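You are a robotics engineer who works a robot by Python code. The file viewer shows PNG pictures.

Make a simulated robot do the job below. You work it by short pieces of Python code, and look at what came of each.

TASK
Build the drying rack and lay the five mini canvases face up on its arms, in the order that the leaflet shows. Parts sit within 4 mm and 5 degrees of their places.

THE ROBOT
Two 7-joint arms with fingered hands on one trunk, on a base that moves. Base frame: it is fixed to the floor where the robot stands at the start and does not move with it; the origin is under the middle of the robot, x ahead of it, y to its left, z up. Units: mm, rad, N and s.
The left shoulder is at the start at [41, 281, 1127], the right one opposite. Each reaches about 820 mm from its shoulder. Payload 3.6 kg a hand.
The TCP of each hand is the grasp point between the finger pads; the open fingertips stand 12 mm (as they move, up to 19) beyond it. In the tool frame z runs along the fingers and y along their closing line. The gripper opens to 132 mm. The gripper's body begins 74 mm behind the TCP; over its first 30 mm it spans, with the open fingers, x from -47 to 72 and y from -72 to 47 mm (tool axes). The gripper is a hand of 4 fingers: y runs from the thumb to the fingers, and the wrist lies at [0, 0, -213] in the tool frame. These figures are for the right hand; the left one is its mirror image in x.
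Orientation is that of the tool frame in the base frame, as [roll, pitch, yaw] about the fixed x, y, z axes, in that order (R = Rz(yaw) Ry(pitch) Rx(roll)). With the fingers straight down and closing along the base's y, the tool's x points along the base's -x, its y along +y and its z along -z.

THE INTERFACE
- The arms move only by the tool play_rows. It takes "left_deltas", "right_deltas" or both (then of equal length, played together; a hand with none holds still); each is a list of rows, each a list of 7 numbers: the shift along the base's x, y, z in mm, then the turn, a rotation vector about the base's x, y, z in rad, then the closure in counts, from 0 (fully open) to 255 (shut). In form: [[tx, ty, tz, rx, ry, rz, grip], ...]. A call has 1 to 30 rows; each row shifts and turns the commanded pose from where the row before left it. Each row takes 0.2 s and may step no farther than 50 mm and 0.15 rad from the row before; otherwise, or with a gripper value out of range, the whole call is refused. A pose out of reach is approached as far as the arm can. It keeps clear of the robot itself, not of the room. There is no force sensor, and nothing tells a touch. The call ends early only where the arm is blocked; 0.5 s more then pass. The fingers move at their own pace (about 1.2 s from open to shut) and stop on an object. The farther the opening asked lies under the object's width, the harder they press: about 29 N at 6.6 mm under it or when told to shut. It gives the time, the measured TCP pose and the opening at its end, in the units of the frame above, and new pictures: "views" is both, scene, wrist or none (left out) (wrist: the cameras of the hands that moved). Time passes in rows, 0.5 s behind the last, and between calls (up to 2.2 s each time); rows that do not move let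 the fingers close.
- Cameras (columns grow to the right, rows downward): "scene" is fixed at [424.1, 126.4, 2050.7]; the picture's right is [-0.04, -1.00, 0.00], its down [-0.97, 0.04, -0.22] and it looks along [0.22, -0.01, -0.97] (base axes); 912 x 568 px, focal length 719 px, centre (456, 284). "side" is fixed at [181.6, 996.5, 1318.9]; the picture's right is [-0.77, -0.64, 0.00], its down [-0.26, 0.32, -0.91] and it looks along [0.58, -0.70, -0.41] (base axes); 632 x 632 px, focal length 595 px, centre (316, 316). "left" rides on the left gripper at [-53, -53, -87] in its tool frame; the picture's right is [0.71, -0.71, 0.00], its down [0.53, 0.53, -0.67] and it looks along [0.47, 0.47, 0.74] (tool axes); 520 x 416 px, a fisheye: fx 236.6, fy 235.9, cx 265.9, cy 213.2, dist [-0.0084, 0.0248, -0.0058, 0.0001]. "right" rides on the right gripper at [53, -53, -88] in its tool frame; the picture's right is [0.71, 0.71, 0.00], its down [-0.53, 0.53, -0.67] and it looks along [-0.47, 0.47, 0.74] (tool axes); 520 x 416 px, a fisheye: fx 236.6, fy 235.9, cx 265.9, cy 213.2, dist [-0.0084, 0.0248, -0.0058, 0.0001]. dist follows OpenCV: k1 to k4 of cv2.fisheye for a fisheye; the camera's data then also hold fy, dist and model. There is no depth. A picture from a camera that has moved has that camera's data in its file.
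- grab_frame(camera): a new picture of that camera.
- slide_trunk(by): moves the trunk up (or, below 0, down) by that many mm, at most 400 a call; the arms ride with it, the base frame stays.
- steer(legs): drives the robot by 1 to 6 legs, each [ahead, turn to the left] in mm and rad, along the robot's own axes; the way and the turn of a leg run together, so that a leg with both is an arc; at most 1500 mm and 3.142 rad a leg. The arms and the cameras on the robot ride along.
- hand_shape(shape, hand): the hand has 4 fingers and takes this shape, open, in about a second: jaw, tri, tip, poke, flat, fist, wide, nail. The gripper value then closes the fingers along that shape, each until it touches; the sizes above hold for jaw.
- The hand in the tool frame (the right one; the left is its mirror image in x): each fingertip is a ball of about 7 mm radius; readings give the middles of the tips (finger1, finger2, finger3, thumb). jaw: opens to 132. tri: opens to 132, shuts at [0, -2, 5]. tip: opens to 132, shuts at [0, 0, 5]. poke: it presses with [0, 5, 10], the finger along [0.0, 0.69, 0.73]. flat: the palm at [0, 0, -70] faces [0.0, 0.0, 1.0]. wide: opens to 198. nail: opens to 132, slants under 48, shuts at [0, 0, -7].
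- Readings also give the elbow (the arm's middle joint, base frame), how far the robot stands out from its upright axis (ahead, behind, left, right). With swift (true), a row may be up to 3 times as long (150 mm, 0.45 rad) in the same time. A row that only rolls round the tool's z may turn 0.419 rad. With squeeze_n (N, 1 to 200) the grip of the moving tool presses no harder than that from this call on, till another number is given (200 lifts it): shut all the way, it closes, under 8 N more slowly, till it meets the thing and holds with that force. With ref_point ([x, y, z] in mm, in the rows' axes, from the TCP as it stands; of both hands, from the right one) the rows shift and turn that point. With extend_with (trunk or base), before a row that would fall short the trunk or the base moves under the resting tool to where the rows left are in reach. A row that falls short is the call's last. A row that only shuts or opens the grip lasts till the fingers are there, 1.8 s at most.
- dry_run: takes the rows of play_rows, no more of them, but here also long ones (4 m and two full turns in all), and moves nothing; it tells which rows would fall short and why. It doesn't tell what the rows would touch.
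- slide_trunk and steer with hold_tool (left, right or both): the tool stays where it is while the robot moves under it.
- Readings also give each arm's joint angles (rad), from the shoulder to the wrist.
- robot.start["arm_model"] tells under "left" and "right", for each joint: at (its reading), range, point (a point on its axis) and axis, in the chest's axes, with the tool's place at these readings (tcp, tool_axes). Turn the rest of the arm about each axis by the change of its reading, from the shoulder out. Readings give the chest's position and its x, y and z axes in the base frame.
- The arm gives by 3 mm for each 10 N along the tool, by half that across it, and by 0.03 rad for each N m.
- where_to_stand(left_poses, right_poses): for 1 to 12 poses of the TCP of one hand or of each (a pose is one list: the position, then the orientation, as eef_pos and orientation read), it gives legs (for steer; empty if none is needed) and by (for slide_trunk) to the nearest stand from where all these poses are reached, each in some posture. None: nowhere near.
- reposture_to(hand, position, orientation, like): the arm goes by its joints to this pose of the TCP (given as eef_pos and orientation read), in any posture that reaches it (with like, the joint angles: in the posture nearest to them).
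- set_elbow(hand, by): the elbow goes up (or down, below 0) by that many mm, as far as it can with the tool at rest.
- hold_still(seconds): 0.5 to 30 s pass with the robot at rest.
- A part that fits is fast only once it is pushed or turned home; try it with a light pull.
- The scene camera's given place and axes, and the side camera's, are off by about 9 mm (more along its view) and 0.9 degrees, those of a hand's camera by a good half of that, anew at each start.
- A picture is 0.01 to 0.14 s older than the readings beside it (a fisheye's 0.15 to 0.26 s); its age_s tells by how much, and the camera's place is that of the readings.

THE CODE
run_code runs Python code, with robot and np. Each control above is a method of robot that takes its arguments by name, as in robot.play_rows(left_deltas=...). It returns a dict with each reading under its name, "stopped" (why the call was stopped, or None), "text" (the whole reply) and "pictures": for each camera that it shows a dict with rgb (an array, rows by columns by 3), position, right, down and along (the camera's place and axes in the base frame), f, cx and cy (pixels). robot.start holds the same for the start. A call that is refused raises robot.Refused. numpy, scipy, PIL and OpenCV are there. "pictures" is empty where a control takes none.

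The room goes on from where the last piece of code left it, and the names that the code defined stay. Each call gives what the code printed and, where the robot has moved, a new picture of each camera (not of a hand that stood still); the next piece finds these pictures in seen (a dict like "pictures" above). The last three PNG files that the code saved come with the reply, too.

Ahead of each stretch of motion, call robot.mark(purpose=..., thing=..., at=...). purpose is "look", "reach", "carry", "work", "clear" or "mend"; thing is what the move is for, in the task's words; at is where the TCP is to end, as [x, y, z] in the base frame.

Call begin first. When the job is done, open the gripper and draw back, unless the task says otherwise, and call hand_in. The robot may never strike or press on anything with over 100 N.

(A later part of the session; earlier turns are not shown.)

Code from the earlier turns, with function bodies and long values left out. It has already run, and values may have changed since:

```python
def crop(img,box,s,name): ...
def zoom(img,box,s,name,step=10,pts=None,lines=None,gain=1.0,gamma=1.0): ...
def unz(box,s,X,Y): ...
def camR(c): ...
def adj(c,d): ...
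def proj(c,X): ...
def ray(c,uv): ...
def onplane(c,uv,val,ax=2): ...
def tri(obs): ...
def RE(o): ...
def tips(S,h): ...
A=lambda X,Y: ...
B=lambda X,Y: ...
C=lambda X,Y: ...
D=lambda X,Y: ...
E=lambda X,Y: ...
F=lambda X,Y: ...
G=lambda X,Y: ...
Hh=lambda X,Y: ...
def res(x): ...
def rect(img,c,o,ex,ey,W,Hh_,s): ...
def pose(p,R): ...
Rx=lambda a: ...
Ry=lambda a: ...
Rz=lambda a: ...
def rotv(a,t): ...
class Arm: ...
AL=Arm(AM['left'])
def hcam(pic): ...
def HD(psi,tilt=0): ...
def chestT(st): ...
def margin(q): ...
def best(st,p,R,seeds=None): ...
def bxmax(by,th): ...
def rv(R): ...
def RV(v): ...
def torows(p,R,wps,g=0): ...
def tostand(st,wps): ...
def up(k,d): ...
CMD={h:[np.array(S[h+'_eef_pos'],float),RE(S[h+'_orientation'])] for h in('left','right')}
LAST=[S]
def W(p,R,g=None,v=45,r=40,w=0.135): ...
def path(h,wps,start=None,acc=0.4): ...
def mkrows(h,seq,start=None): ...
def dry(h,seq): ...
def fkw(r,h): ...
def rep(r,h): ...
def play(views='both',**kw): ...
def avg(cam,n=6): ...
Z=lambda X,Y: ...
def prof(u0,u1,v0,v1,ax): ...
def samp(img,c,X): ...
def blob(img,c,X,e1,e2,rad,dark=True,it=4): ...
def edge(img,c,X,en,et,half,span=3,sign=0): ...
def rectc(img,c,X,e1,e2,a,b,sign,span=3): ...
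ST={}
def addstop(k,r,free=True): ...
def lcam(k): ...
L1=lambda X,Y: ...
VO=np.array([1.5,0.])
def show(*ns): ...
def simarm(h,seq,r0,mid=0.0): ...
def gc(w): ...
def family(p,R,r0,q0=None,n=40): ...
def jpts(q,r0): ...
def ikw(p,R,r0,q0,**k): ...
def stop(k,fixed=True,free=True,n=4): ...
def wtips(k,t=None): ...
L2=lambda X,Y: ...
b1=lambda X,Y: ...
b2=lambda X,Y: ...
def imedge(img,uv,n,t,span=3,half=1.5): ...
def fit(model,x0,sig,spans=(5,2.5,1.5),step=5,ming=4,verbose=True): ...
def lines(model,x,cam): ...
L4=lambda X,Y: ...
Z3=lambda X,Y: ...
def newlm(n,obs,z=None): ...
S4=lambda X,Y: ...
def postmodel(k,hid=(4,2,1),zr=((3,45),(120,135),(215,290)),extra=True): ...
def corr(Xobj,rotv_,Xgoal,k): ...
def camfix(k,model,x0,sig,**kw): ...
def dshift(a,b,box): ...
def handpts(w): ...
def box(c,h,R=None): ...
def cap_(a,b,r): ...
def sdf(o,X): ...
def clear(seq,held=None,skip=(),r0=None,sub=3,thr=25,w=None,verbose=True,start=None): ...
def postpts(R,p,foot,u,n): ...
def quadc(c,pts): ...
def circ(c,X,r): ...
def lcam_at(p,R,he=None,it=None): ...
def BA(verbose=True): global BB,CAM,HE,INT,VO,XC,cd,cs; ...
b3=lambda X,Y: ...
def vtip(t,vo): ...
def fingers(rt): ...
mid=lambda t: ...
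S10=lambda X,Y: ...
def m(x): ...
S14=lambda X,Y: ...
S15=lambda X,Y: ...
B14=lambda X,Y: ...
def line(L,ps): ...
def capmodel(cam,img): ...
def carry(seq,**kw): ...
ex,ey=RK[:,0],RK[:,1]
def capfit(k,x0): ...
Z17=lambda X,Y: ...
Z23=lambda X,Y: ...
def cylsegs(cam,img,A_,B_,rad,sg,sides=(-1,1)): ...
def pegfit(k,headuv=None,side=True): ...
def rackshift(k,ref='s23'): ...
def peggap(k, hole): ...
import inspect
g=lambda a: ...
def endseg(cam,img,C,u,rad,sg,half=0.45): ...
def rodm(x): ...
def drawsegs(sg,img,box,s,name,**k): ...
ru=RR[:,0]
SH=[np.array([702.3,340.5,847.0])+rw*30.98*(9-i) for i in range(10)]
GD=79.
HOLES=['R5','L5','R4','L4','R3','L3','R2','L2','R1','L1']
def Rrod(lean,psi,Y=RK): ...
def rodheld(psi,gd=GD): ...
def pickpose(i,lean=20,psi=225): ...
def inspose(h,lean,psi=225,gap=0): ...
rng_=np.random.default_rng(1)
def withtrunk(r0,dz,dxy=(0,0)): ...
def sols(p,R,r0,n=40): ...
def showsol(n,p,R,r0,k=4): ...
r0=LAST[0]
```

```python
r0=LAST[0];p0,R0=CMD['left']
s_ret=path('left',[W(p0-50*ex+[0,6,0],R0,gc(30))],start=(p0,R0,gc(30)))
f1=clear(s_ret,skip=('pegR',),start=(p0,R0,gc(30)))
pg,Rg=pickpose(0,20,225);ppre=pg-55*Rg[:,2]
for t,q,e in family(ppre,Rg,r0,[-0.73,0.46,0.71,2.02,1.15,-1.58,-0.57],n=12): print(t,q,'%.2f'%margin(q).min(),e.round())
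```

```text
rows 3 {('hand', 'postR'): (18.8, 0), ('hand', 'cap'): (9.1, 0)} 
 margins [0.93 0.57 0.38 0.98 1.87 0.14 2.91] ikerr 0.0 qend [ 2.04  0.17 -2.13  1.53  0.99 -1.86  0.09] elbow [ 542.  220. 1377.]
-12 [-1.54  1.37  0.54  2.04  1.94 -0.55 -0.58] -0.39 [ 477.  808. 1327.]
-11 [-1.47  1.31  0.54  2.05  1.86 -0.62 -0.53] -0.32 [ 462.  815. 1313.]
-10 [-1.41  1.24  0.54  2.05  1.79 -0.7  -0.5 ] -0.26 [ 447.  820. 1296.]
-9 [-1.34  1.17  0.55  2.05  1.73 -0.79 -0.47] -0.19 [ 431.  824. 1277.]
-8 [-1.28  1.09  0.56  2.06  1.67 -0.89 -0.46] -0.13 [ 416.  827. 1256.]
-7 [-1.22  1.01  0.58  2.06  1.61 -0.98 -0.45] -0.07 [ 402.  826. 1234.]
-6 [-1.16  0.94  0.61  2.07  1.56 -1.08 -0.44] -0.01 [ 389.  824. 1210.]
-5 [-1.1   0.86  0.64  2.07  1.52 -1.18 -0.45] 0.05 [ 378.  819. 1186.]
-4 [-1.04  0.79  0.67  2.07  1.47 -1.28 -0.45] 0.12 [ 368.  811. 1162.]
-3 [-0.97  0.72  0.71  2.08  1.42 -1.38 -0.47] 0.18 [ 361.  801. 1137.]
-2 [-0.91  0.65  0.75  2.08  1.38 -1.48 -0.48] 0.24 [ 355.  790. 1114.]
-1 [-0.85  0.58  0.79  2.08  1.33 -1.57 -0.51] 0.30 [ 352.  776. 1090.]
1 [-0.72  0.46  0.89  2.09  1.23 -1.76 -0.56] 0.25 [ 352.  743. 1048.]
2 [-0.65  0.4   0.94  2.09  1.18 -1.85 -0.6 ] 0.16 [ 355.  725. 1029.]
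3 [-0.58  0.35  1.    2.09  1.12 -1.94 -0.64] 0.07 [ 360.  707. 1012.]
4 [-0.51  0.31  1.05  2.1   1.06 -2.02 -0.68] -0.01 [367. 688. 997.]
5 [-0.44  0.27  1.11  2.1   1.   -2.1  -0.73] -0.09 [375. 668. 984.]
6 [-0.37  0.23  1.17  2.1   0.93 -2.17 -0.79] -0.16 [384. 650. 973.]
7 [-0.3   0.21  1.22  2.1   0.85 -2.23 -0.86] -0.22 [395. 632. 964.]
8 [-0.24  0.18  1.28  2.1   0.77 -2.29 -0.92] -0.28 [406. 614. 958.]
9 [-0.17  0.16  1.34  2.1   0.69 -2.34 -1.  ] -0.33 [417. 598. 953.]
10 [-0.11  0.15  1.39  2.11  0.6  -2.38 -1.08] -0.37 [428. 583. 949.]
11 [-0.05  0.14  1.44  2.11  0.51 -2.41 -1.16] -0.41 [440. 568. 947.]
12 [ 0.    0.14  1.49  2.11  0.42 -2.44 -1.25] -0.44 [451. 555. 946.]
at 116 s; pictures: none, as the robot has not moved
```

```python
LEAN=45;GAP=34  # shoulder off the post's face at the measuring stop
def carrypath(i,start,gap=GAP,off=np.zeros(3),Ri=None):
    h=HOLES[i];pi,Ri_=inspose(h,LEAN);Ri=Ri_ if Ri is None else Ri;pp=pi-gap*ex+off;pg,Rg=start[:2]
    zc=max(pp[2]+(22 if h=='R5' else 12),905)
    return path('left',[W(pg+[0,0,22],Rg,v=14,r=8),W([pg[0],pg[1]-8,min(zc,pg[2]+75)],Rg,r=45),W([pp[0]-10,pp[1]+ (110 if h[0]=='R' else 70),zc],Ri,r=60),W(pp,Ri,v=35)],start=start)
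def reachpath(i,start):
    p,R,g=start;pg,Rg=pickpose(i)
    up=p-48*R[:,2]-6*ex
    return path('left',[W(up,R,gc(30),v=25,r=22),W([pg[0]+8,pg[1]-25,max(pg[2]+85,min(up[2],pg[2]+130))],Rg,r=60),W(pg-36*Rg[:,2],Rg,r=15),W(pg,Rg,v=16)],start=start)
def simcycle(q0,f,mid=0.01,i0=0):
    f=dict(f);f['left_joint angles']=np.array(q0)
    for i in range(i0,10):
        pg,Rg=pickpose(i);s=carrypath(i,(pg,Rg,255));pi,Ri=inspose(HOLES[i],LEAN);s+=[(pi,Ri,255)];n=len(s)
        if i<9: s+=reachpath(i+1,(pi,Ri,gc(30)))
        a=simarm('left',s,f,mid);Q=np.array([x[0] for x in a])
        print(i,HOLES[i],'rows',n,len(s)-n,'m',np.array([margin(q) for q in Q]).min(0),'err %.1f'%max(x[2] for x in a),'J6max %.2f'%Q[:,5].max(),'dq %.2f'%np.abs(np.diff(Q,axis=0)).max(),'ins',Q[n-1],a[n-1][1].round(),'pick',a[-1][1].round())
        f['left_joint angles']=Q[-1]
for dz in(0,90):
    f=withtrunk(r0,dz);q,e=ikw(*pickpose(0),f,[-0.73,0.46,0.71,2.02,1.15,-1.58,-0.57]);print('dz',dz,q,e);simcycle(q,f)
```

```text
dz 0 [-0.73  0.46  0.71  2.02  1.16 -1.58 -0.57] 0.005923717872917678
0 R5 rows 20 19 m [0.19 0.67 1.78 0.12 1.41 0.34 2.4 ] err 0.0 J6max -1.17 dq 0.17 ins [ 0.52  0.31 -0.36  1.57  0.75 -1.17  0.46] [ 585.  424. 1006.] pick [ 381.  793. 1116.]
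1 L5 rows 17 17 m [0.2  0.89 1.95 0.13 1.44 0.65 2.42] err 0.0 J6max -1.16 dq 0.17 ins [ 0.34  0.53 -0.34  1.84  0.87 -1.16  0.49] [ 594.  516. 1003.] pick [ 405.  797. 1126.]
2 R4 rows 18 18 m [0.23 0.86 1.98 0.08 1.43 0.68 2.21] err 0.0 J6max -1.09 dq 0.23 ins [ 0.65  0.49 -0.5   1.66  0.87 -1.15  0.67] [ 634.  434. 1047.] pick [ 433.  798. 1134.]
3 L4 rows 16 16 m [0.27 1.05 2.08 0.08 1.46 0.77 2.25] err 0.0 J6max -1.05 dq 0.21 ins [ 0.44  0.69 -0.42  1.93  0.96 -1.16  0.67] [ 636.  522. 1042.] pick [ 463.  793. 1136.]
4 R3 rows 17 17 m [0.33 0.97 1.97 0.06 1.47 0.71 2.08] err 0.0 J6max -0.92 dq 0.30 ins [ 0.77  0.6  -0.57  1.73  0.96 -1.17  0.8 ] [ 666.  434. 1086.] pick [ 516.  784. 1162.]
5 L3 rows 15 15 m [0.41 0.99 2.03 0.06 1.49 0.83 2.06] err 0.0 J6max -0.84 dq 0.28 ins [ 0.59  0.85 -0.51  2.    1.07 -1.13  0.83] [ 676.  527. 1094.] pick [ 559.  764. 1172.]
6 R2 rows 16 16 m [0.58 0.8  1.89 0.05 1.51 0.76 1.94] err 0.0 J6max -0.69 dq 0.21 ins [ 0.91  0.72 -0.66  1.77  1.09 -1.15  0.91] [ 693.  434. 1137.] pick [ 612.  729. 1197.]
7 L2 rows 14 14 m [0.99 0.9  1.84 0.05 1.51 0.89 1.92] err 0.0 J6max -0.74 dq 0.13 ins [ 0.77  1.01 -0.63  2.04  1.2  -1.07  0.95] [ 705.  529. 1157.] pick [ 628.  708. 1180.]
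8 R1 rows 16 15 m [1.17 1.   1.67 0.06 1.53 0.81 1.84] err 0.0 J6max -0.82 dq 0.13 ins [ 1.07  0.82 -0.75  1.78  1.22 -1.13  0.99] [ 711.  433. 1190.] pick [ 649.  680. 1172.]
9 L1 rows 14 0 m [1.37 1.06 1.67 0.06 1.51 0.92 1.85] err 0.0 J6max -0.86 dq 0.13 ins [ 0.93  1.11 -0.7   2.05  1.33 -1.06  1.01] [ 718.  528. 1209.] pick [ 718.  528. 1209.]
dz 90 [-0.65  0.39  0.59  1.78  1.03 -1.42 -0.74] 0.00019000212779474168
0 R5 rows 20 19 m [0.27 0.5  1.93 0.3  1.58 0.48 2.28] err 0.0 J6max -1.02 dq 0.14 ins [ 0.43  0.15 -0.24  1.34  0.68 -1.02  0.17] [ 536.  413. 1071.] pick [ 401.  779. 1181.]
1 L5 rows 17 17 m [0.28 0.76 2.22 0.3  1.6  0.85 2.57] err 0.0 J6max -0.89 dq 0.14 ins [ 0.25  0.4  -0.32  1.62  0.83 -1.01  0.25] [ 551.  509. 1066.] pick [ 435.  786. 1199.]
2 R4 rows 18 18 m [0.3  0.74 2.06 0.22 1.61 0.82 2.4 ] err 0.0 J6max -0.76 dq 0.19 ins [ 0.52  0.37 -0.48  1.48  0.8  -1.    0.47] [ 594.  436. 1100.] pick [ 480.  785. 1218.]
3 L4 rows 16 16 m [0.37 0.97 2.07 0.22 1.67 0.94 2.41] err 0.0 J6max -0.70 dq 0.18 ins [ 0.34  0.6  -0.48  1.76  0.9  -0.98  0.51] [ 605.  528. 1103.] pick [ 513.  774. 1223.]
4 R3 rows 17 17 m [0.48 0.89 1.94 0.19 1.73 0.87 2.22] err 0.0 J6max -0.62 dq 0.17 ins [ 0.63  0.52 -0.61  1.6   0.88 -1.01  0.66] [ 636.  443. 1136.] pick [ 556.  755. 1232.]
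5 L3 rows 15 15 m [0.7  1.08 1.93 0.19 1.76 1.01 2.18] err 0.0 J6max -0.63 dq 0.12 ins [ 0.47  0.79 -0.61  1.87  0.97 -0.95  0.72] [ 651.  536. 1151.] pick [ 578.  736. 1225.]
6 R2 rows 16 16 m [0.87 1.03 1.78 0.18 1.79 0.9  2.04] err 0.0 J6max -0.65 dq 0.12 ins [ 0.76  0.65 -0.71  1.68  0.98 -1.01  0.82] [ 671.  445. 1180.] pick [ 600.  714. 1219.]
7 L2 rows 14 14 m [1.05 1.16 1.71 0.2  1.74 1.02 2.01] err 0.0 J6max -0.68 dq 0.11 ins [ 0.61  0.92 -0.69  1.96  1.05 -0.94  0.86] [ 682.  537. 1198.] pick [ 612.  693. 1206.]
8 R1 rows 16 15 m [1.17 1.12 1.61 0.2  1.74 0.91 1.92] err 0.0 J6max -0.73 dq 0.11 ins [ 0.89  0.75 -0.77  1.74  1.07 -1.03  0.92] [ 693.  443. 1222.] pick [ 627.  667. 1198.]
9 L1 rows 14 0 m [1.3  1.26 1.61 0.17 1.72 1.01 1.91] err 0.0 J6max -0.77 dq 0.12 ins [ 0.74  1.02 -0.73  2.01  1.15 -0.95  0.95] [ 702.  536. 1242.] pick [ 702.  536. 1242.]
at 116 s; pictures: none, as the robot has not moved
```

```python
def carrypath(i,start,gap=GAP,off=np.zeros(3),Ri=None):
    h=HOLES[i];pi,Ri_=inspose(h,LEAN);Ri=Ri_ if Ri is None else Ri;pp=pi-gap*ex+off;pg,Rg=start[:2]
    zc=pp[2]+(4 if h=='R5' else 0);yb=(150 if h[0]=='R' else 165)
    Rm=RV(0.15*rv(Ri@Rg.T))@Rg
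    return path('left',[W(pg+[0,0,16],Rg,v=16,r=6),W([pg[0]+6,pg[1]-10,pg[2]+55],Rm,r=40),W([pp[0]-4,yb,zc],Ri,r=90),W(pp,Ri,v=40)],start=start)
def reachpath(i,start):
    p,R,g=start;pg,Rg=pickpose(i)
    up=p-42*R[:,2]-8*ex
    Rm=RV(0.25*rv(Rg@R.T))@R
    return path('left',[W(up,R,gc(30),v=28,r=16),W([up[0]-4,max(up[1]+50,170),up[2]],Rm,r=70),W(pg-62*Rg[:,2]+[0,-22,0],Rg,r=35),W(pg-24*Rg[:,2],Rg,v=35,r=8),W(pg,Rg,v=16)],start=start)
f=withtrunk(r0,110);q,e=ikw(*pickpose(0),f,[-0.6,0.39,0.55,1.78,1.03,-1.42,-0.74]);print(q,e);simcycle(q,f)
qpre,e=ikw(ppre,Rg,f,q);print('qpre',qpre,e)
qa=f1['left_joint angles'];
for t in np.linspace(0,1,11):
    p,R,pts=jpts(qa+(qpre-qa)*t,f);print('%.1f'%t,p.round(),R[:,2],pts[3].round(),'line',(s_ret[-1][0]+[0,0,110]+(ppre-s_ret[-1][0]-[0,0,110])*t).round())
```

```text
[-0.63  0.38  0.57  1.71  1.02 -1.38 -0.77] 0.004220030526141727
0 R5 rows 19 18 m [0.32 0.45 1.96 0.43 1.6  0.54 2.24] err 0.0 J6max -0.97 dq 0.15 ins [ 0.42  0.1  -0.19  1.27  0.66 -0.99  0.08] [ 524.  406. 1088.] pick [ 408.  775. 1196.]
1 L5 rows 16 16 m [0.34 0.73 2.23 0.43 1.55 0.86 2.55] err 0.0 J6max -0.80 dq 0.12 ins [ 0.23  0.37 -0.31  1.56  0.83 -0.97  0.19] [ 543.  505. 1081.] pick [ 450.  783. 1220.]
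2 R4 rows 17 17 m [0.38 0.72 2.06 0.36 1.56 0.87 2.44] err 0.0 J6max -0.63 dq 0.14 ins [ 0.51  0.35 -0.48  1.43  0.8  -0.96  0.42] [ 588.  435. 1115.] pick [ 504.  778. 1243.]
3 L4 rows 14 15 m [0.48 0.97 2.03 0.37 1.6  0.95 2.4 ] err 0.0 J6max -0.58 dq 0.11 ins [ 0.34  0.61 -0.52  1.71  0.91 -0.91  0.48] [ 604.  529. 1122.] pick [ 538.  764. 1248.]
4 R3 rows 16 16 m [0.63 0.9  1.9  0.31 1.72 0.93 2.23] err 0.0 J6max -0.54 dq 0.14 ins [ 0.63  0.53 -0.65  1.56  0.89 -0.95  0.65] [ 635.  445. 1154.] pick [ 566.  745. 1246.]
5 L3 rows 14 14 m [0.8  1.15 1.84 0.32 1.83 1.01 2.2 ] err 0.0 J6max -0.52 dq 0.11 ins [ 0.46  0.78 -0.65  1.83  0.96 -0.89  0.7 ] [ 648.  537. 1168.] pick [ 582.  728. 1237.]
6 R2 rows 16 16 m [0.94 1.02 1.75 0.28 1.77 0.95 2.07] err 0.0 J6max -0.57 dq 0.13 ins [ 0.75  0.65 -0.74  1.66  0.96 -0.96  0.8 ] [ 667.  447. 1195.] pick [ 597.  708. 1226.]
7 L2 rows 13 13 m [1.06 1.24 1.69 0.29 1.75 1.03 2.05] err 0.0 J6max -0.63 dq 0.11 ins [ 0.58  0.9  -0.71  1.93  1.03 -0.9   0.84] [ 677.  538. 1209.] pick [ 607.  688. 1213.]
8 R1 rows 15 15 m [1.17 1.11 1.63 0.25 1.67 0.93 1.96] err 0.0 J6max -0.70 dq 0.13 ins [ 0.86  0.73 -0.78  1.72  1.04 -1.    0.9 ] [ 689.  445. 1232.] pick [ 618.  665. 1202.]
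9 L1 rows 13 0 m [1.27 1.33 1.63 0.24 1.76 1.02 1.96] err 0.0 J6max -0.75 dq 0.12 ins [ 0.69  0.99 -0.72  1.99  1.11 -0.94  0.92] [ 696.  537. 1246.] pick [ 696.  537. 1246.]
qpre [-0.7   0.42  0.65  1.83  1.1  -1.47 -0.73] 5.6042288747448765e-06
0.0 [ 673.   12. 1286.] [ 1.   -0.07 -0.01] [ 542.  220. 1487.] line [ 673.   12. 1286.]
0.1 [ 612.   22. 1162.] [ 0.89 -0.07 -0.45] [ 579.  223. 1414.] line [ 669.   75. 1248.]
0.2 [ 543.   38. 1084.] [ 0.62 -0.03 -0.79] [ 603.  242. 1338.] line [ 665.  138. 1209.]
0.3 [ 488.   50. 1046.] [ 0.26  0.   -0.97] [ 614.  276. 1264.] line [ 661.  201. 1171.]
0.4 [ 465.   60. 1029.] [-0.1  -0.03 -0.99] [ 611.  325. 1195.] line [ 657.  264. 1133.]
0.5 [ 479.   78. 1013.] [-0.37 -0.14 -0.92] [ 594.  385. 1138.] line [ 653.  327. 1094.]
0.6 [520. 117. 985.] [-0.49 -0.3  -0.82] [ 562.  455. 1095.] line [ 649.  390. 1056.]
0.7 [573. 193. 944.] [-0.48 -0.45 -0.76] [ 519.  530. 1072.] line [ 645.  453. 1018.]
0.8 [617. 312. 902.] [-0.35 -0.53 -0.77] [ 466.  605. 1072.] line [641. 516. 979.]
0.9 [639. 468. 881.] [-0.18 -0.5  -0.84] [ 407.  674. 1096.] line [637. 580. 941.]
1.0 [633. 643. 902.] [-0.01 -0.34 -0.94] [ 349.  730. 1145.] line [633. 643. 903.]
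at 116 s; pictures: none, as the robot has not moved
```

```python
r0=LAST[0];p0,R0=CMD['left'];pg,Rg=pickpose(0)
for M,lean in(([640,310,1070],35),([650,330,1040],20),([650,330,1040],50)):
    RM=Rrod(lean,225)
    sA=path('left',[W(p0-60*ex+[0,8,0],R0,gc(30),r=28),W(M,RM)],start=(p0,R0,gc(30)))
    f1=clear(sA,skip=('pegR',),start=(p0,R0,gc(30)))
    f2=withtrunk(f1,110);q=f1['left_joint angles']
    for dz in np.linspace(0,110,8): q,e=ikw(M,RM,withtrunk(f1,dz),q)
    ppre=pg-100*Rg[:,2];qpre,e=ikw(ppre,Rg,f2,[-0.63,0.38,0.57,1.71,1.02,-1.38,-0.77]);print('q',q,'qpre',qpre,jpts(qpre,f2)[2][3].round())
    for t in np.linspace(0,1,6):
        p,R,pts=jpts(q+(qpre-q)*t,f2);print('  %.1f'%t,p.round(),R[:,2],pts[3].round())
```

```text
rows 21 {('hand', 'postR'): (20.5, 0), ('hand', 'cap'): (10.8, 0)} 
 margins [0.93 0.58 0.39 0.02 1.31 0.11 1.93] ikerr 10.4 qend [ 1.43  1.94 -1.7   2.49  1.55 -0.56  0.79] elbow [ 626.  699. 1356.]
q [ 1.15  1.7  -1.81  2.4   0.83 -0.35  1.27] qpre [-0.75  0.47  0.74  1.9   1.18 -1.54 -0.69] [ 347.  747. 1163.]
  0.0 [ 640.  310. 1070.] [-0.02 -0.57 -0.82] [ 672.  657. 1424.]
  0.2 [ 634.  253. 1045.] [-0.03 -0.56 -0.83] [ 693.  627. 1348.]
  0.4 [ 640.  222. 1035.] [-0.03 -0.59 -0.81] [ 669.  631. 1255.]
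  0.6 [ 681.  266. 1012.] [ 0.01 -0.57 -0.82] [ 596.  665. 1176.]
  0.8 [707. 420. 965.] [ 0.02 -0.48 -0.87] [ 483.  712. 1141.]
  1.0 [633. 658. 945.] [-0.01 -0.34 -0.94] [ 347.  747. 1163.]
rows 20 {('hand', 'postR'): (20.5, 0), ('hand', 'cap'): (10.7, 0)} 
 margins [0.93 0.58 0.39 0.05 1.34 0.1  1.93] ikerr 0.0 qend [ 1.47  1.81 -1.72  2.46  1.52 -0.83  0.87] elbow [ 652.  670. 1352.]
q [ 1.22  1.6  -1.84  2.34  1.06 -0.61  1.13] qpre [-0.75  0.47  0.74  1.9   1.18 -1.54 -0.69] [ 347.  747. 1163.]
  0.0 [ 650.  330. 1040.] [-0.01 -0.34 -0.94] [ 689.  629. 1416.]
  0.2 [ 626.  266. 1022.] [-0.07 -0.38 -0.92] [ 701.  605. 1336.]
  0.4 [ 619.  229. 1018.] [-0.13 -0.47 -0.88] [ 671.  614. 1242.]
  0.6 [ 657.  265. 1003.] [-0.11 -0.53 -0.84] [ 596.  654. 1167.]
  0.8 [692. 414. 962.] [-0.05 -0.5  -0.87] [ 482.  707. 1135.]
  1.0 [633. 658. 945.] [-0.01 -0.34 -0.94] [ 347.  747. 1163.]
rows 23 {('hand', 'postR'): (20.3, 0), ('hand', 'cap'): (10.6, 0)} 
 margins [0.93 0.55 0.39 0.02 0.63 0.12 1.93] ikerr 17.7 qend [ 1.39  2.01 -2.03  2.45  2.23 -0.13 -0.21] elbow [ 606.  719. 1351.]
q [ 0.18  1.67 -1.    2.25  2.72  0.01 -0.87] qpre [-0.75  0.47  0.74  1.9   1.18 -1.54 -0.69] [ 347.  747. 1163.]
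  0.0 [ 650.  330. 1040.] [-0.03 -0.77 -0.64] [ 642.  705. 1373.]
  0.2 [ 606.  276. 1067.] [-0.26 -0.85 -0.46] [ 629.  711. 1300.]
  0.4 [ 608.  277. 1073.] [-0.33 -0.85 -0.41] [ 588.  723. 1237.]
  0.6 [ 648.  332. 1043.] [-0.22 -0.82 -0.53] [ 523.  737. 1189.]
  0.8 [681. 461. 988.] [-0.04 -0.66 -0.75] [ 440.  747. 1164.]
  1.0 [633. 658. 945.] [-0.01 -0.34 -0.94] [ 347.  747. 1163.]
at 116 s; pictures: none, as the robot has not moved
```

```python
r0=LAST[0];p0,R0=CMD['left'];pg,Rg=pickpose(0)
pr=p0-50*ex+[0,5,0]
s_ret=path('left',[W(pr,R0,gc(30))],start=(p0,R0,gc(30)))
f1=clear(s_ret,skip=('pegR',),start=(p0,R0,gc(30)))
f2=withtrunk(f1,110);q=f1['left_joint angles']
for dz in np.linspace(0,110,8): q,e=ikw(pr,R0,withtrunk(f1,dz),q)
f2['left_joint angles']=q;print('after slide',q,jpts(q,f2)[2][3])
for M,lean in(([640,200,1010],25),([640,300,980],20)):
    RM=Rrod(lean,225)
    sA=path('left',[W(M,RM)],start=(pr,R0,gc(30)))
    f3=clear(sA,r0=f2,start=(pr,R0,gc(30)))
    for t,qq,e in family(M,RM,f3,f3['left_joint angles'],n=16)[::2]: print(t,qq,'%.2f'%margin(qq).min(),e.round())
sB=path('left',[W(pg-62*Rg[:,2]+[0,-22,0],Rg,r=35),W(pg,Rg,v=16)],start=(pr,R0,gc(30)))
clear(sB,r0=f2,start=(pr,R0,gc(30)),skip=('rod0',));
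```

```text
rows 3 {('hand', 'postR'): (18.8, 0), ('hand', 'cap'): (9.0, 0)} 
 margins [0.93 0.57 0.38 0.98 1.87 0.15 2.91] ikerr 0.0 qend [ 2.04  0.17 -2.13  1.53  0.99 -1.86  0.09] elbow [ 542.  220. 1376.]
after slide [ 1.8   0.01 -2.23  1.34  0.92 -1.85  0.19] [ 535.89  199.03 1396.98]
rows 20 {} 
 margins [1.18 0.43 0.37 0.41 1.73 0.15 1.72] ikerr 0.0 qend [ 1.05  1.19 -1.53  2.1   0.97 -0.74  1.29] elbow [ 719.  537. 1333.]
-16 [ 0.16  0.36 -0.15  2.07  0.63 -1.72  0.41] 0.29 [ 529.  524. 1076.]
-14 [ 0.19  0.53 -0.28  2.07  0.74 -1.6   0.55] 0.41 [ 566.  549. 1098.]
-12 [ 0.25  0.69 -0.41  2.07  0.83 -1.47  0.68] 0.44 [ 602.  567. 1128.]
-10 [ 0.33  0.84 -0.56  2.08  0.9  -1.33  0.8 ] 0.44 [ 635.  577. 1164.]
-8 [ 0.44  0.96 -0.73  2.08  0.95 -1.2   0.91] 0.43 [ 663.  579. 1201.]
-6 [ 0.57  1.06 -0.92  2.09  0.98 -1.07  1.01] 0.42 [ 684.  574. 1238.]
-4 [ 0.72  1.13 -1.12  2.09  0.99 -0.95  1.1 ] 0.42 [ 700.  565. 1272.]
-2 [ 0.88  1.18 -1.32  2.1   0.99 -0.84  1.19] 0.41 [ 711.  552. 1304.]
1 [ 1.13  1.19 -1.63  2.1   0.96 -0.69  1.34] 0.41 [ 722.  529. 1347.]
3 [ 1.29  1.18 -1.83  2.1   0.92 -0.6   1.45] 0.41 [ 725.  510. 1373.]
5 [ 1.43  1.14 -2.02  2.1   0.85 -0.51  1.59] 0.42 [ 725.  488. 1397.]
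7 [ 1.55  1.09 -2.17  2.09  0.74 -0.43  1.77] 0.39 [ 722.  467. 1418.]
9 [ 1.64  1.03 -2.3   2.09  0.6  -0.37  1.96] 0.27 [ 717.  446. 1435.]
11 [ 1.71  0.97 -2.4   2.08  0.44 -0.32  2.18] 0.17 [ 712.  428. 1448.]
13 [ 1.76  0.92 -2.47  2.08  0.27 -0.3   2.39] 0.09 [ 706.  412. 1458.]
15 [ 1.8   0.87 -2.54  2.08  0.09 -0.29  2.62] 0.03 [ 700.  398. 1465.]
rows 19 {} 
 margins [1.18 0.44 0.36 0.29 1.74 0.13 1.71] ikerr 0.0 qend [ 1.    1.39 -1.69  2.21  0.86 -0.65  1.28] elbow [ 707.  594. 1355.]
-16 [-0.05  0.71 -0.2   2.18  0.82 -1.52  0.48] 0.34 [ 548.  639. 1120.]
-14 [ 0.    0.88 -0.33  2.18  0.89 -1.38  0.61] 0.33 [ 582.  655. 1155.]
-12 [ 0.08  1.03 -0.49  2.19  0.93 -1.24  0.73] 0.33 [ 614.  661. 1193.]
-10 [ 0.19  1.16 -0.66  2.19  0.96 -1.11  0.83] 0.32 [ 641.  658. 1229.]
-8 [ 0.33  1.26 -0.85  2.2   0.97 -0.99  0.93] 0.32 [ 662.  650. 1262.]
-6 [ 0.49  1.33 -1.06  2.2   0.96 -0.89  1.01] 0.31 [ 678.  638. 1290.]
-4 [ 0.65  1.37 -1.27  2.21  0.94 -0.8   1.1 ] 0.30 [ 690.  625. 1314.]
-2 [ 0.83  1.39 -1.48  2.21  0.91 -0.72  1.18] 0.30 [ 699.  610. 1336.]
1 [ 1.08  1.38 -1.8   2.21  0.83 -0.61  1.33] 0.30 [ 710.  585. 1365.]
3 [ 1.24  1.35 -1.99  2.21  0.76 -0.54  1.46] 0.31 [ 715.  566. 1383.]
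5 [ 1.38  1.3  -2.17  2.2   0.66 -0.48  1.61] 0.31 [ 719.  545. 1400.]
7 [ 1.49  1.25 -2.32  2.2   0.54 -0.42  1.79] 0.24 [ 721.  524. 1414.]
9 [ 1.57  1.19 -2.44  2.19  0.39 -0.38  1.99] 0.13 [ 721.  502. 1427.]
11 [ 1.64  1.13 -2.54  2.19  0.22 -0.36  2.2 ] 0.03 [ 720.  483. 1437.]
13 [ 1.69  1.07 -2.62  2.19  0.05 -0.35  2.42] -0.05 [ 717.  463. 1445.]
15 [ 1.73  1.   -2.69  2.18 -0.13 -0.35  2.64] -0.12 [ 714.  444. 1451.]
rows 22 {('hand', 'rod1'): (3.7, 21), ('hand', 'railN'): (3.2, 21), ('hand', 'railF'): (17.7, 21), ('hand', 'table'): (6.4, 21)} 
 margins [1.18 0.45 0.02 0.02 1.07 0.08 0.02] ikerr 114.2 qend [ 0.81  1.42 -2.55  1.71 -1.61 -0.54  2.98] elbow [ 682.  645. 1332.]
at 116 s; pictures: none, as the robot has not moved
```

```python
p0,R0=CMD['left'];p0=p0.copy();R0=R0.copy()
pn=p0+2*ex;pr=p0-50*ex+[0,5,0]
robot.mark(purpose='clear',thing='red peg',at=list(map(float,pr)))
seq=[(pn,R0,255),(pn,R0,gc(30))]+path('left',[W(pr,R0,gc(30),v=30)],start=(pn,R0,gc(30)))
r=play(left=seq,views='none')
robot.mark(purpose='reach',thing='arm (dark rod)',at=list(map(float,pickpose(0)[0])))
r=robot.slide_trunk(by=110,hold_tool='left');LAST[0]=r
print(r['text'])
stop('s34');rackshift('s34')
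zoom(ST['s34']['sc'],(440,150,570,215),8,'z1.png');
```

```text
log 37 rows 6
left t 118.2 stop None cmd [ 672.54   11.36 1176.11] read-cmd [-0.34 -0.56 -0.31] rot mrad [-1.02  4.34  2.57] w 29.2
  q [ 2.06  0.16 -2.15  1.53  1.02 -1.83  0.1 ] elbow [537.0, 219.2, 1382.3] chest [190.8, 314.3, 1249.3]
clock: 119.2
left_eef_pos: [672.4, 10.6, 1175.4]
left_orientation: [-1.584, -0.789, -1.63]
left_gripper_width: 29.2
left_shape: jaw
left_fingertips: [[-22.1, -0.6, 5.4], [-0.4, 22.3, 5.0], [21.1, 0.5, 5.7], [0.1, -20.9, 4.8]]
left_joint angles: [2.037, 0.138, -2.168, 1.513, 1.018, -1.833, 0.119]
left_elbow: [534.4, 215.8, 1385.6]
left hand out of reach, approached as far as the arm can: row 1
right_eef_pos: [328.8, -236.4, 1102.6]
right_orientation: [-3.139, 0.173, 2.376]
right_gripper_width: 132.0
right_shape: jaw
right_fingertips: [[71.7, 0.4, 4.5], [0.1, 71.9, 5.0], [-72.3, -0.2, 4.0], [-0.2, -73.3, 6.1]]
right_joint angles: [1.269, 1.201, -1.073, 1.852, 1.503, -1.524, -0.651]
right_elbow: [11.3, -225.1, 1296.4]
trunk travel left (down, up): [-538.0, 137.0]
robot x, y, heading: [186.1, 316.9, -0.761]
stands out: [584.0, 261.0, 352.0, 577.0]
chest position: [190.0, 314.9, 1263.0]
chest axes: [[0.7209, -0.693, -0.0059], [0.693, 0.7209, 0.0001], [0.0042, -0.0042, 1.0]]
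shift px: left top [0.18 0.01] right top [-0.05 -0.01] slab [11.73 -2.69] [-0.71  0.35]
at 119 s; pictures: scene, right, left, side, z1.png
```

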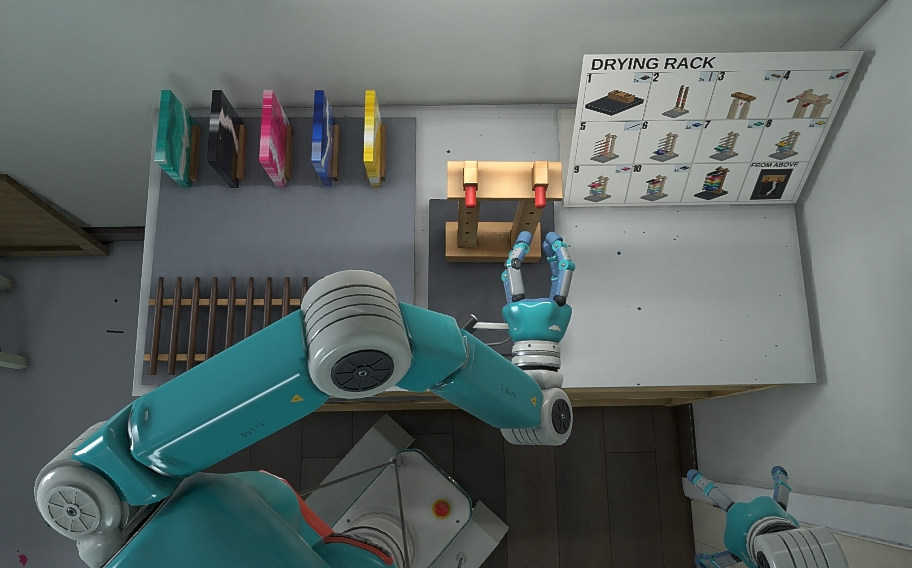

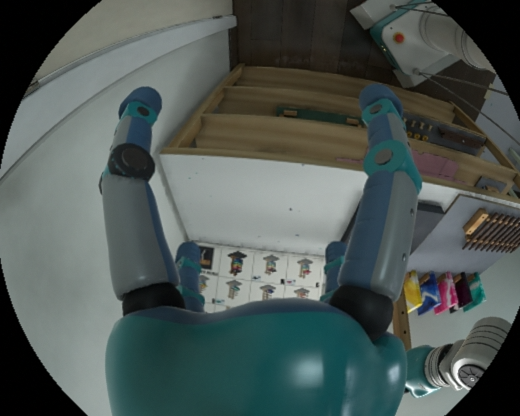

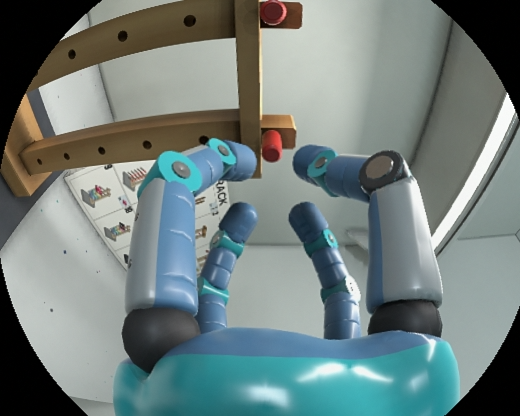

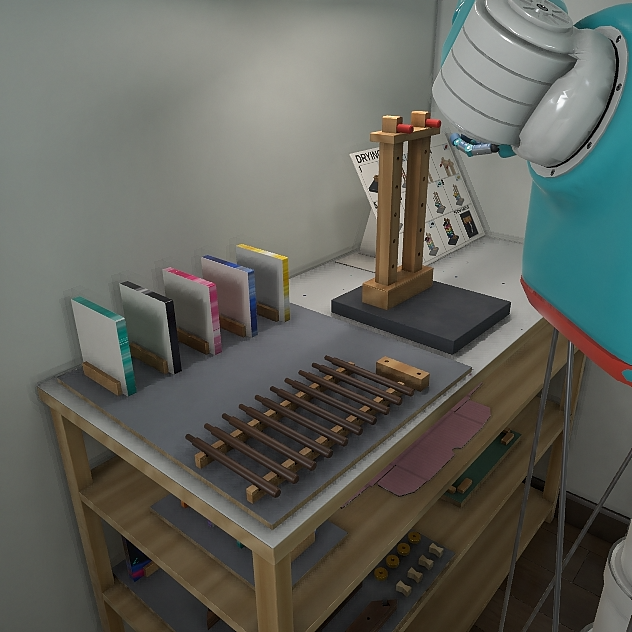

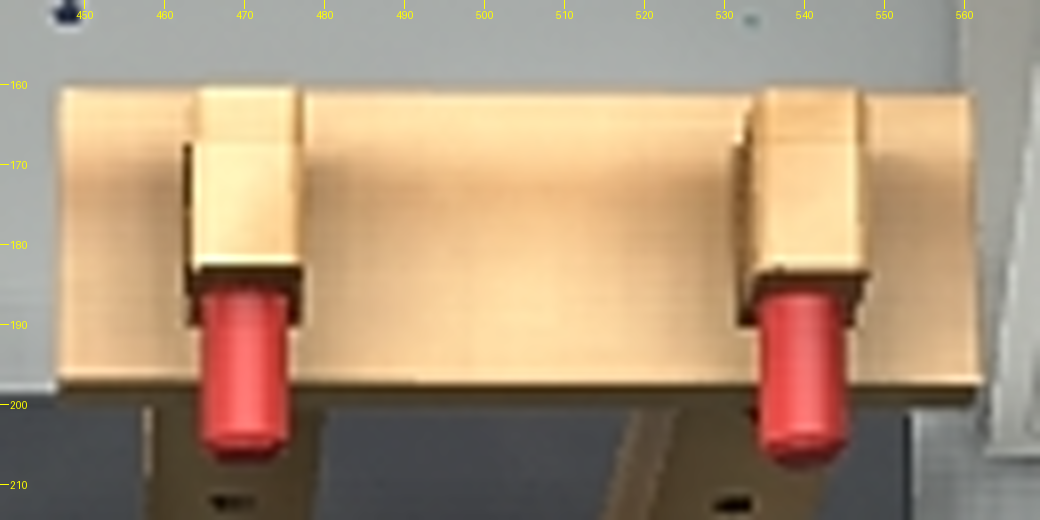

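```python
CMD['right'][0]=CMD['right'][0]+[0,0,13]
M=np.array([640,200,1000.]);RM=Rrod(25,225)
sA=path('left',[W(M,RM)])
f3=clear(sA);print(dry('left',sA))
```

```text
rows 20 {} 
 margins [0.94 0.55 0.42 0.29 1.52 0.16 1.75] ikerr 0.0 qend [ 1.3   1.32 -1.57  2.23  1.22 -0.79  1.25] elbow [ 717.  547. 1303.]
every row is in reach
at 119 s; pictures: scene, side
```

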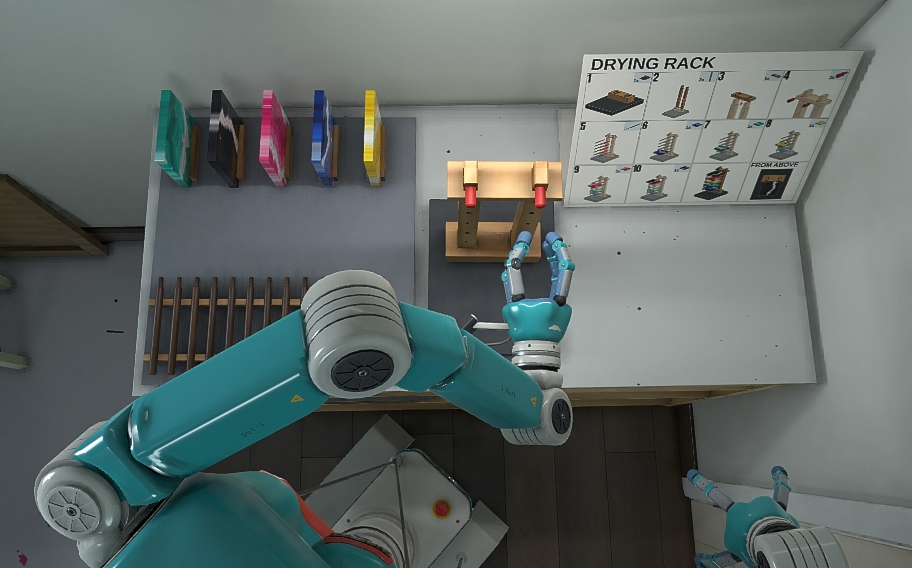

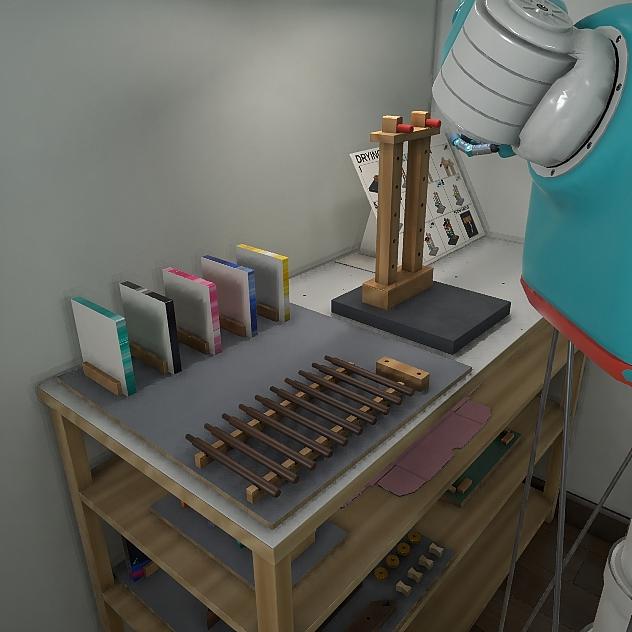

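```python
robot.mark(purpose='reach',thing='arm (dark rod)',at=list(map(float,pickpose(0)[0])))
r=play(left=sA,views='none')
if not r['stopped'] and 'out of reach' not in r['text']:
    r=robot.slide_trunk(by=100,hold_tool='left');LAST[0]=r;rep(r,'left');print([l for l in r['text'].split('\n') if 'reach' in l or 'trunk' in l or 'right_eef' in l])
    for t,qq,e in family(*CMD['left'],r,r['left_joint angles'],n=18)[::3]: print(t,qq,'%.2f'%margin(qq).min(),e.round())
```

```text
log 38 rows 20
left t 123.6 stop None cmd [ 640.  200. 1000.] read-cmd [-0.4  0.8  0.6] rot mrad [ 0.24 -0.42  0.83] w 29.1
  q [ 1.35  1.33 -1.62  2.24  1.22 -0.77  1.26] elbow [715.5, 543.6, 1312.6] chest [190.0, 314.9, 1261.4]
left t 125.7 stop None cmd [ 640.  200. 1000.] read-cmd [ 0.  -1.  -1.4] rot mrad [ 0.24 -0.42 -0.17] w 29.1
  q [ 1.15  1.18 -1.69  2.08  0.94 -0.66  1.36] elbow [721.6, 522.5, 1345.0] chest [189.5, 314.4, 1358.9]
['right_eef_pos: [328.7, -235.6, 1202.3]', 'trunk travel left (down, up): [-638.0, 37.0]']
-18 [ 0.14  0.31 -0.13  2.04  0.59 -1.72  0.35] 0.29 [ 515.  518. 1069.]
-15 [ 0.19  0.56 -0.31  2.05  0.75 -1.55  0.56] 0.46 [ 571.  555. 1102.]
-12 [ 0.3   0.79 -0.53  2.05  0.87 -1.35  0.75] 0.46 [ 623.  575. 1150.]
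-9 [ 0.46  0.98 -0.78  2.06  0.95 -1.15  0.92] 0.45 [ 664.  578. 1206.]
-6 [ 0.67  1.11 -1.08  2.07  0.98 -0.96  1.06] 0.44 [ 693.  567. 1259.]
-3 [ 0.91  1.17 -1.38  2.08  0.98 -0.8   1.21] 0.44 [ 711.  548. 1305.]
1 [ 1.23  1.17 -1.79  2.08  0.91 -0.61  1.42] 0.44 [ 722.  513. 1360.]
4 [ 1.44  1.11 -2.06  2.07  0.8  -0.47  1.64] 0.44 [ 723.  481. 1396.]
7 [ 1.59  1.03 -2.27  2.06  0.61 -0.37  1.93] 0.30 [ 717.  449. 1423.]
10 [ 1.69  0.95 -2.41  2.06  0.37 -0.31  2.25] 0.16 [ 710.  422. 1441.]
13 [ 1.76  0.88 -2.51  2.06  0.1  -0.29  2.58] 0.05 [ 701.  400. 1454.]
16 [ 1.81  0.8  -2.6   2.05 -0.17 -0.29  2.91] -0.04 [ 691.  378. 1464.]
at 126 s; pictures: scene, right, left, side
```

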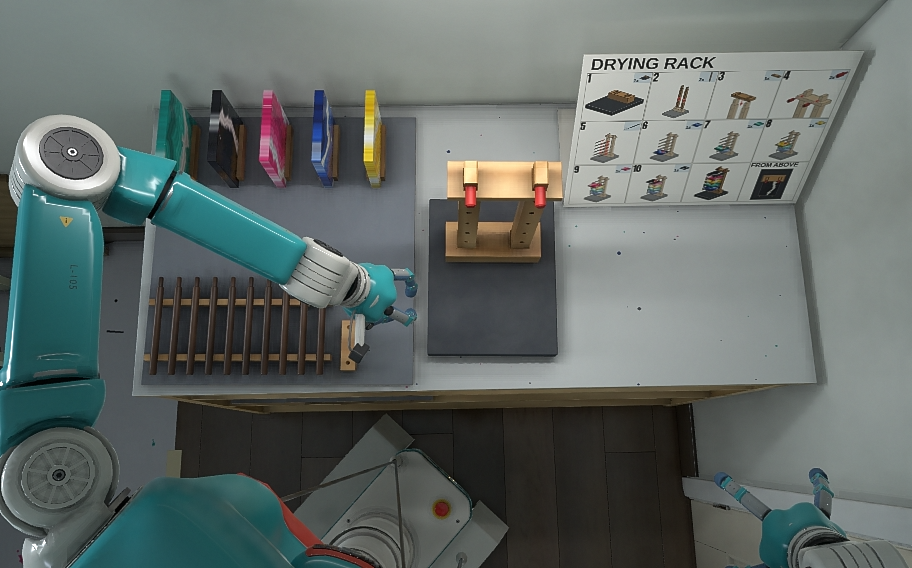

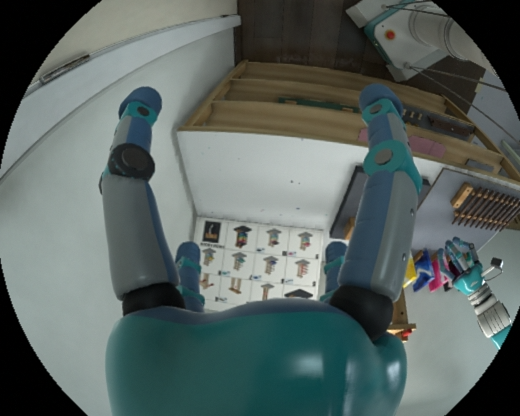

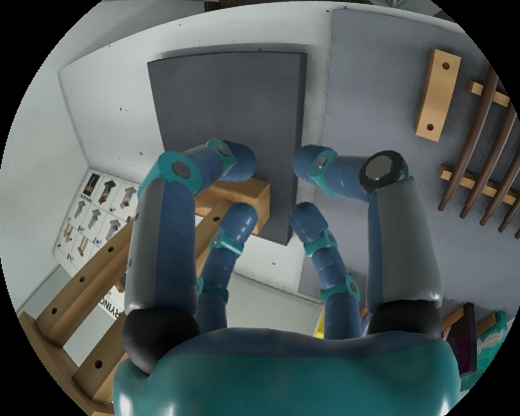

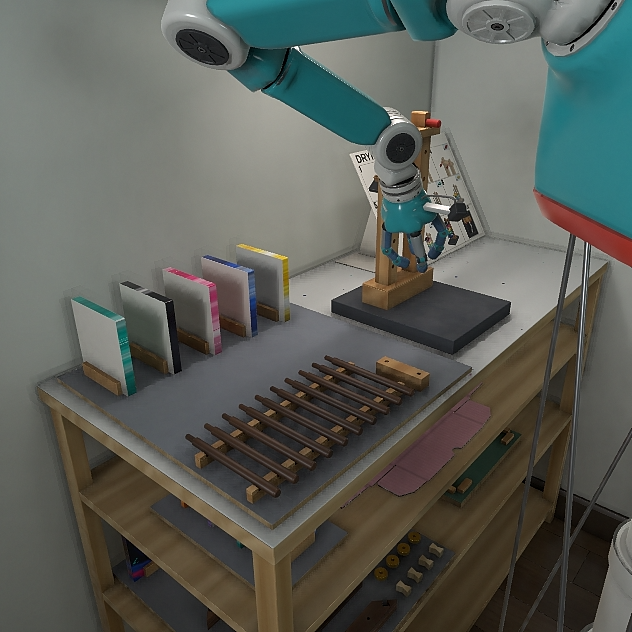

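```python
CMD['right'][0]=CMD['right'][0]+[0,0,99]
stop('s35')
r=LAST[0];pg,Rg=pickpose(0)
sB=path('left',[W(pg-70*Rg[:,2]+[0,-30,0],Rg,r=40),W(pg-24*Rg[:,2],Rg,v=35,r=8),W(pg,Rg,v=16)])
for t,qq,e in family(*CMD['left'],r,r['left_joint angles'],n=18)[:9:2]:
    f=dict(r);f['left_joint angles']=qq;print('elbow',e.round());f=clear(sB,r0=f,skip=('rod0',))
```

```text
elbow [ 515.  518. 1069.]
rows 14 {('hand', 'railN'): (3.2, 13), ('hand', 'table'): (6.4, 13), ('hand', 'rod1'): (3.7, 13), ('hand', 'railF'): (17.7, 13)} 
 margins [0.33 0.75 2.16 0.3  1.61 0.31 2.37] ikerr 0.0 qend [-0.74  0.63  0.33  1.7   1.21 -1.12 -0.63] elbow [ 381.  762. 1175.]
elbow [ 552.  544. 1089.]
rows 14 {('hand', 'railN'): (3.2, 13), ('hand', 'table'): (6.4, 13), ('hand', 'rod1'): (3.7, 13), ('hand', 'railF'): (17.7, 13)} 
 margins [0.27 0.92 2.26 0.3  1.52 0.42 2.42] ikerr 0.0 qend [-0.78  0.77  0.21  1.7   1.31 -0.97 -0.58] elbow [ 403.  781. 1203.]
elbow [ 589.  564. 1117.]
rows 14 {('hand', 'railN'): (3.2, 13), ('hand', 'table'): (6.4, 13), ('hand', 'rod1'): (3.7, 13), ('hand', 'railF'): (17.7, 13)} 
 margins [0.21 1.08 2.19 0.3  1.39 0.55 2.38] ikerr 0.0 qend [-0.81  0.97  0.03  1.7   1.44 -0.76 -0.52] elbow [ 441.  796. 1242.]
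elbow [ 623.  575. 1150.]
rows 14 {('hand', 'railN'): (3.2, 13), ('hand', 'table'): (6.4, 13), ('hand', 'rod1'): (3.7, 13), ('hand', 'railF'): (17.7, 13)} 
 margins [0.2  1.07 2.05 0.29 1.11 0.68 2.26] ikerr 0.0 qend [-0.76  1.26 -0.28  1.7   1.7  -0.44 -0.52] elbow [ 507.  794. 1292.]
elbow [ 652.  579. 1187.]
rows 14 {('hand', 'railN'): (3.2, 13), ('hand', 'table'): (6.4, 13), ('hand', 'rod1'): (3.7, 13), ('hand', 'railF'): (17.7, 13)} 
 margins [0.34 0.81 1.78 0.28 0.75 0.82 2.14] ikerr 0.0 qend [-0.63  1.42 -0.57  1.71  2.   -0.26 -0.68] elbow [ 550.  777. 1316.]
at 126 s; pictures: none, as the robot has not moved
```

```python
pg,Rg=pickpose(0)
robot.mark(purpose='reach',thing='arm (dark rod)',at=list(map(float,pg)))
r=robot.set_elbow(hand='left',by=-255);LAST[0]=r;rep(r,'left')
sB=path('left',[W(pg-70*Rg[:,2]+[0,-30,0],Rg,r=40),W(pg-26*Rg[:,2],Rg,v=35)]);sB+=sB[-1:]
f=clear(sB);t=dry('left',sB);print(t)
if t.startswith('every'):
    r=play(left=sB);c,im=stop('s36')
```

```text
left t 128.2 stop None cmd [ 640.  200. 1000.] read-cmd [ 0.4  0.2 -0.8] rot mrad [ 1.7   0.81 -0.77] w 29.1
  q [ 0.17  0.51 -0.27  2.05  0.72 -1.59  0.52] elbow [557.6, 546.3, 1095.0] chest [190.3, 315.5, 1360.9]
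rows 14 {('hand', 'rod0'): (16.4, 12), ('hand', 'railN'): (19.2, 13)} 
 margins [0.25 0.94 2.29 0.3  1.5  0.45 2.45] ikerr 0.0 qend [-0.85  0.83  0.23  1.76  1.36 -0.95 -0.56] elbow [ 406.  795. 1229.]
every row is in reach
log 39 rows 14
left t 131.6 stop None cmd [632.22 632.62 875.27] read-cmd [-0.22 -0.02 -0.37] rot mrad [-1.65  0.85  4.14] w 29.1
  cam in cmd tool [-52.78 -53.49 -88.01] fk-cmd [-0.12  1.03  3.03]
  q [-0.82  0.74  0.3   1.76  1.31 -1.05 -0.59] elbow [389.0, 782.9, 1209.1] chest [189.4, 316.4, 1363.4]
at 132 s; pictures: scene, left, side
```

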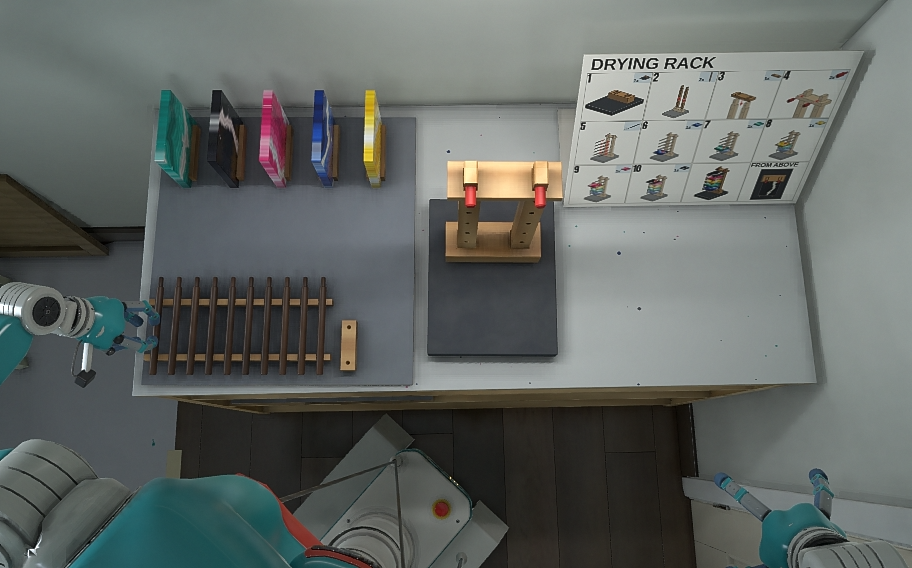

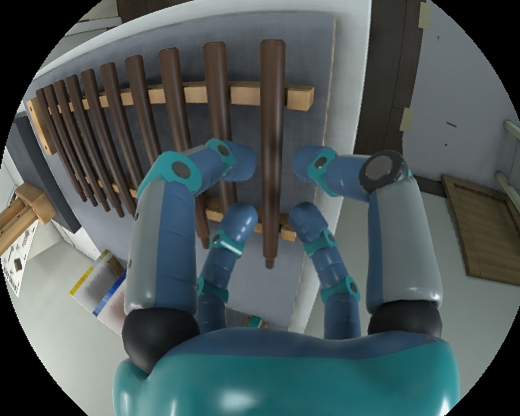

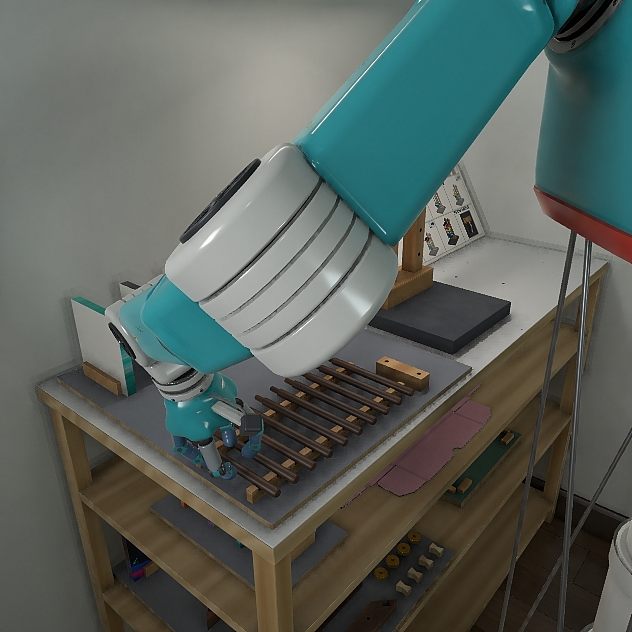

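```python
k='s36';c=lcam(k);im=ST[k]['img']
def m(x):
    u=Rz(x[3])@ru;sg=[]
    for i in range(5):
        S=SH[0]+x[:3]+Rz(x[3])@(SH[i]-SH[0]);T=lambda s:S+u*s
        sg+=cylsegs(c,im,T(-146),T(-128),x[4],.3)+cylsegs(c,im,T(-108),T(-10 if i==0 else -90),x[4],.3)+endseg(c,im,T(-x[5]),-u,5,.4)
        if i==0: sg+=cylsegs(c,im,T(3),T(14),4,.3)+endseg(c,im,T(18),u,3.2,.4)
    return sg,[]
x=fit(m,[0,0,0,0,6,150],[2,2,2,1,.3,.7],spans=(4,2,1.5),step=3,ming=2)
drawsegs(m(x)[0],im,(90,25,330,285),4,'z1.png',step=20,gain=1.4)
print('tips',ST[k]['tips'],'VO',VO)
print('rod in tool',(SH[0]+x[:3]-GD*ru-ST[k]['p'])@ST[k]['R'])
```

```text
seg res 0.2/0.1 -0.0/0.1 -0.1/0.4 -0.2/0.5 -0.0/0.0 -0.4/0.3 -0.2/0.4 -0.1/0.1 0.0/0.1 -0.3/0.4 0.1/0.1 1.4/1.0 -0.1/0.2 -0.0/0.2 -0.3/0.4 -0.1/0.1 1.3/0.7 0.1/0.1 -0.0/0.3 -0.4/0.2 -0.0/0.1 1.0/0.1 0.2/0.0 -0.2/0.1 -0.5/0.1 -0.1/0.1 0.5/0.2 -0.0/0.1
pt res []
x [ -0.34  -0.13  -0.01   0.16   5.77 149.61] 
sd [0.41 0.11 0.09 0.05 0.03 0.41]
tips [[-22.1  -0.6   5.4]
 [ -0.4  22.3   5. ]
 [ 21.1   0.5   5.7]
 [  0.1 -20.9   4.8]] VO [ 1.98 -1.6 ]
rod in tool [-0.3   0.12 30.23]
at 132 s; pictures: z1.png
```

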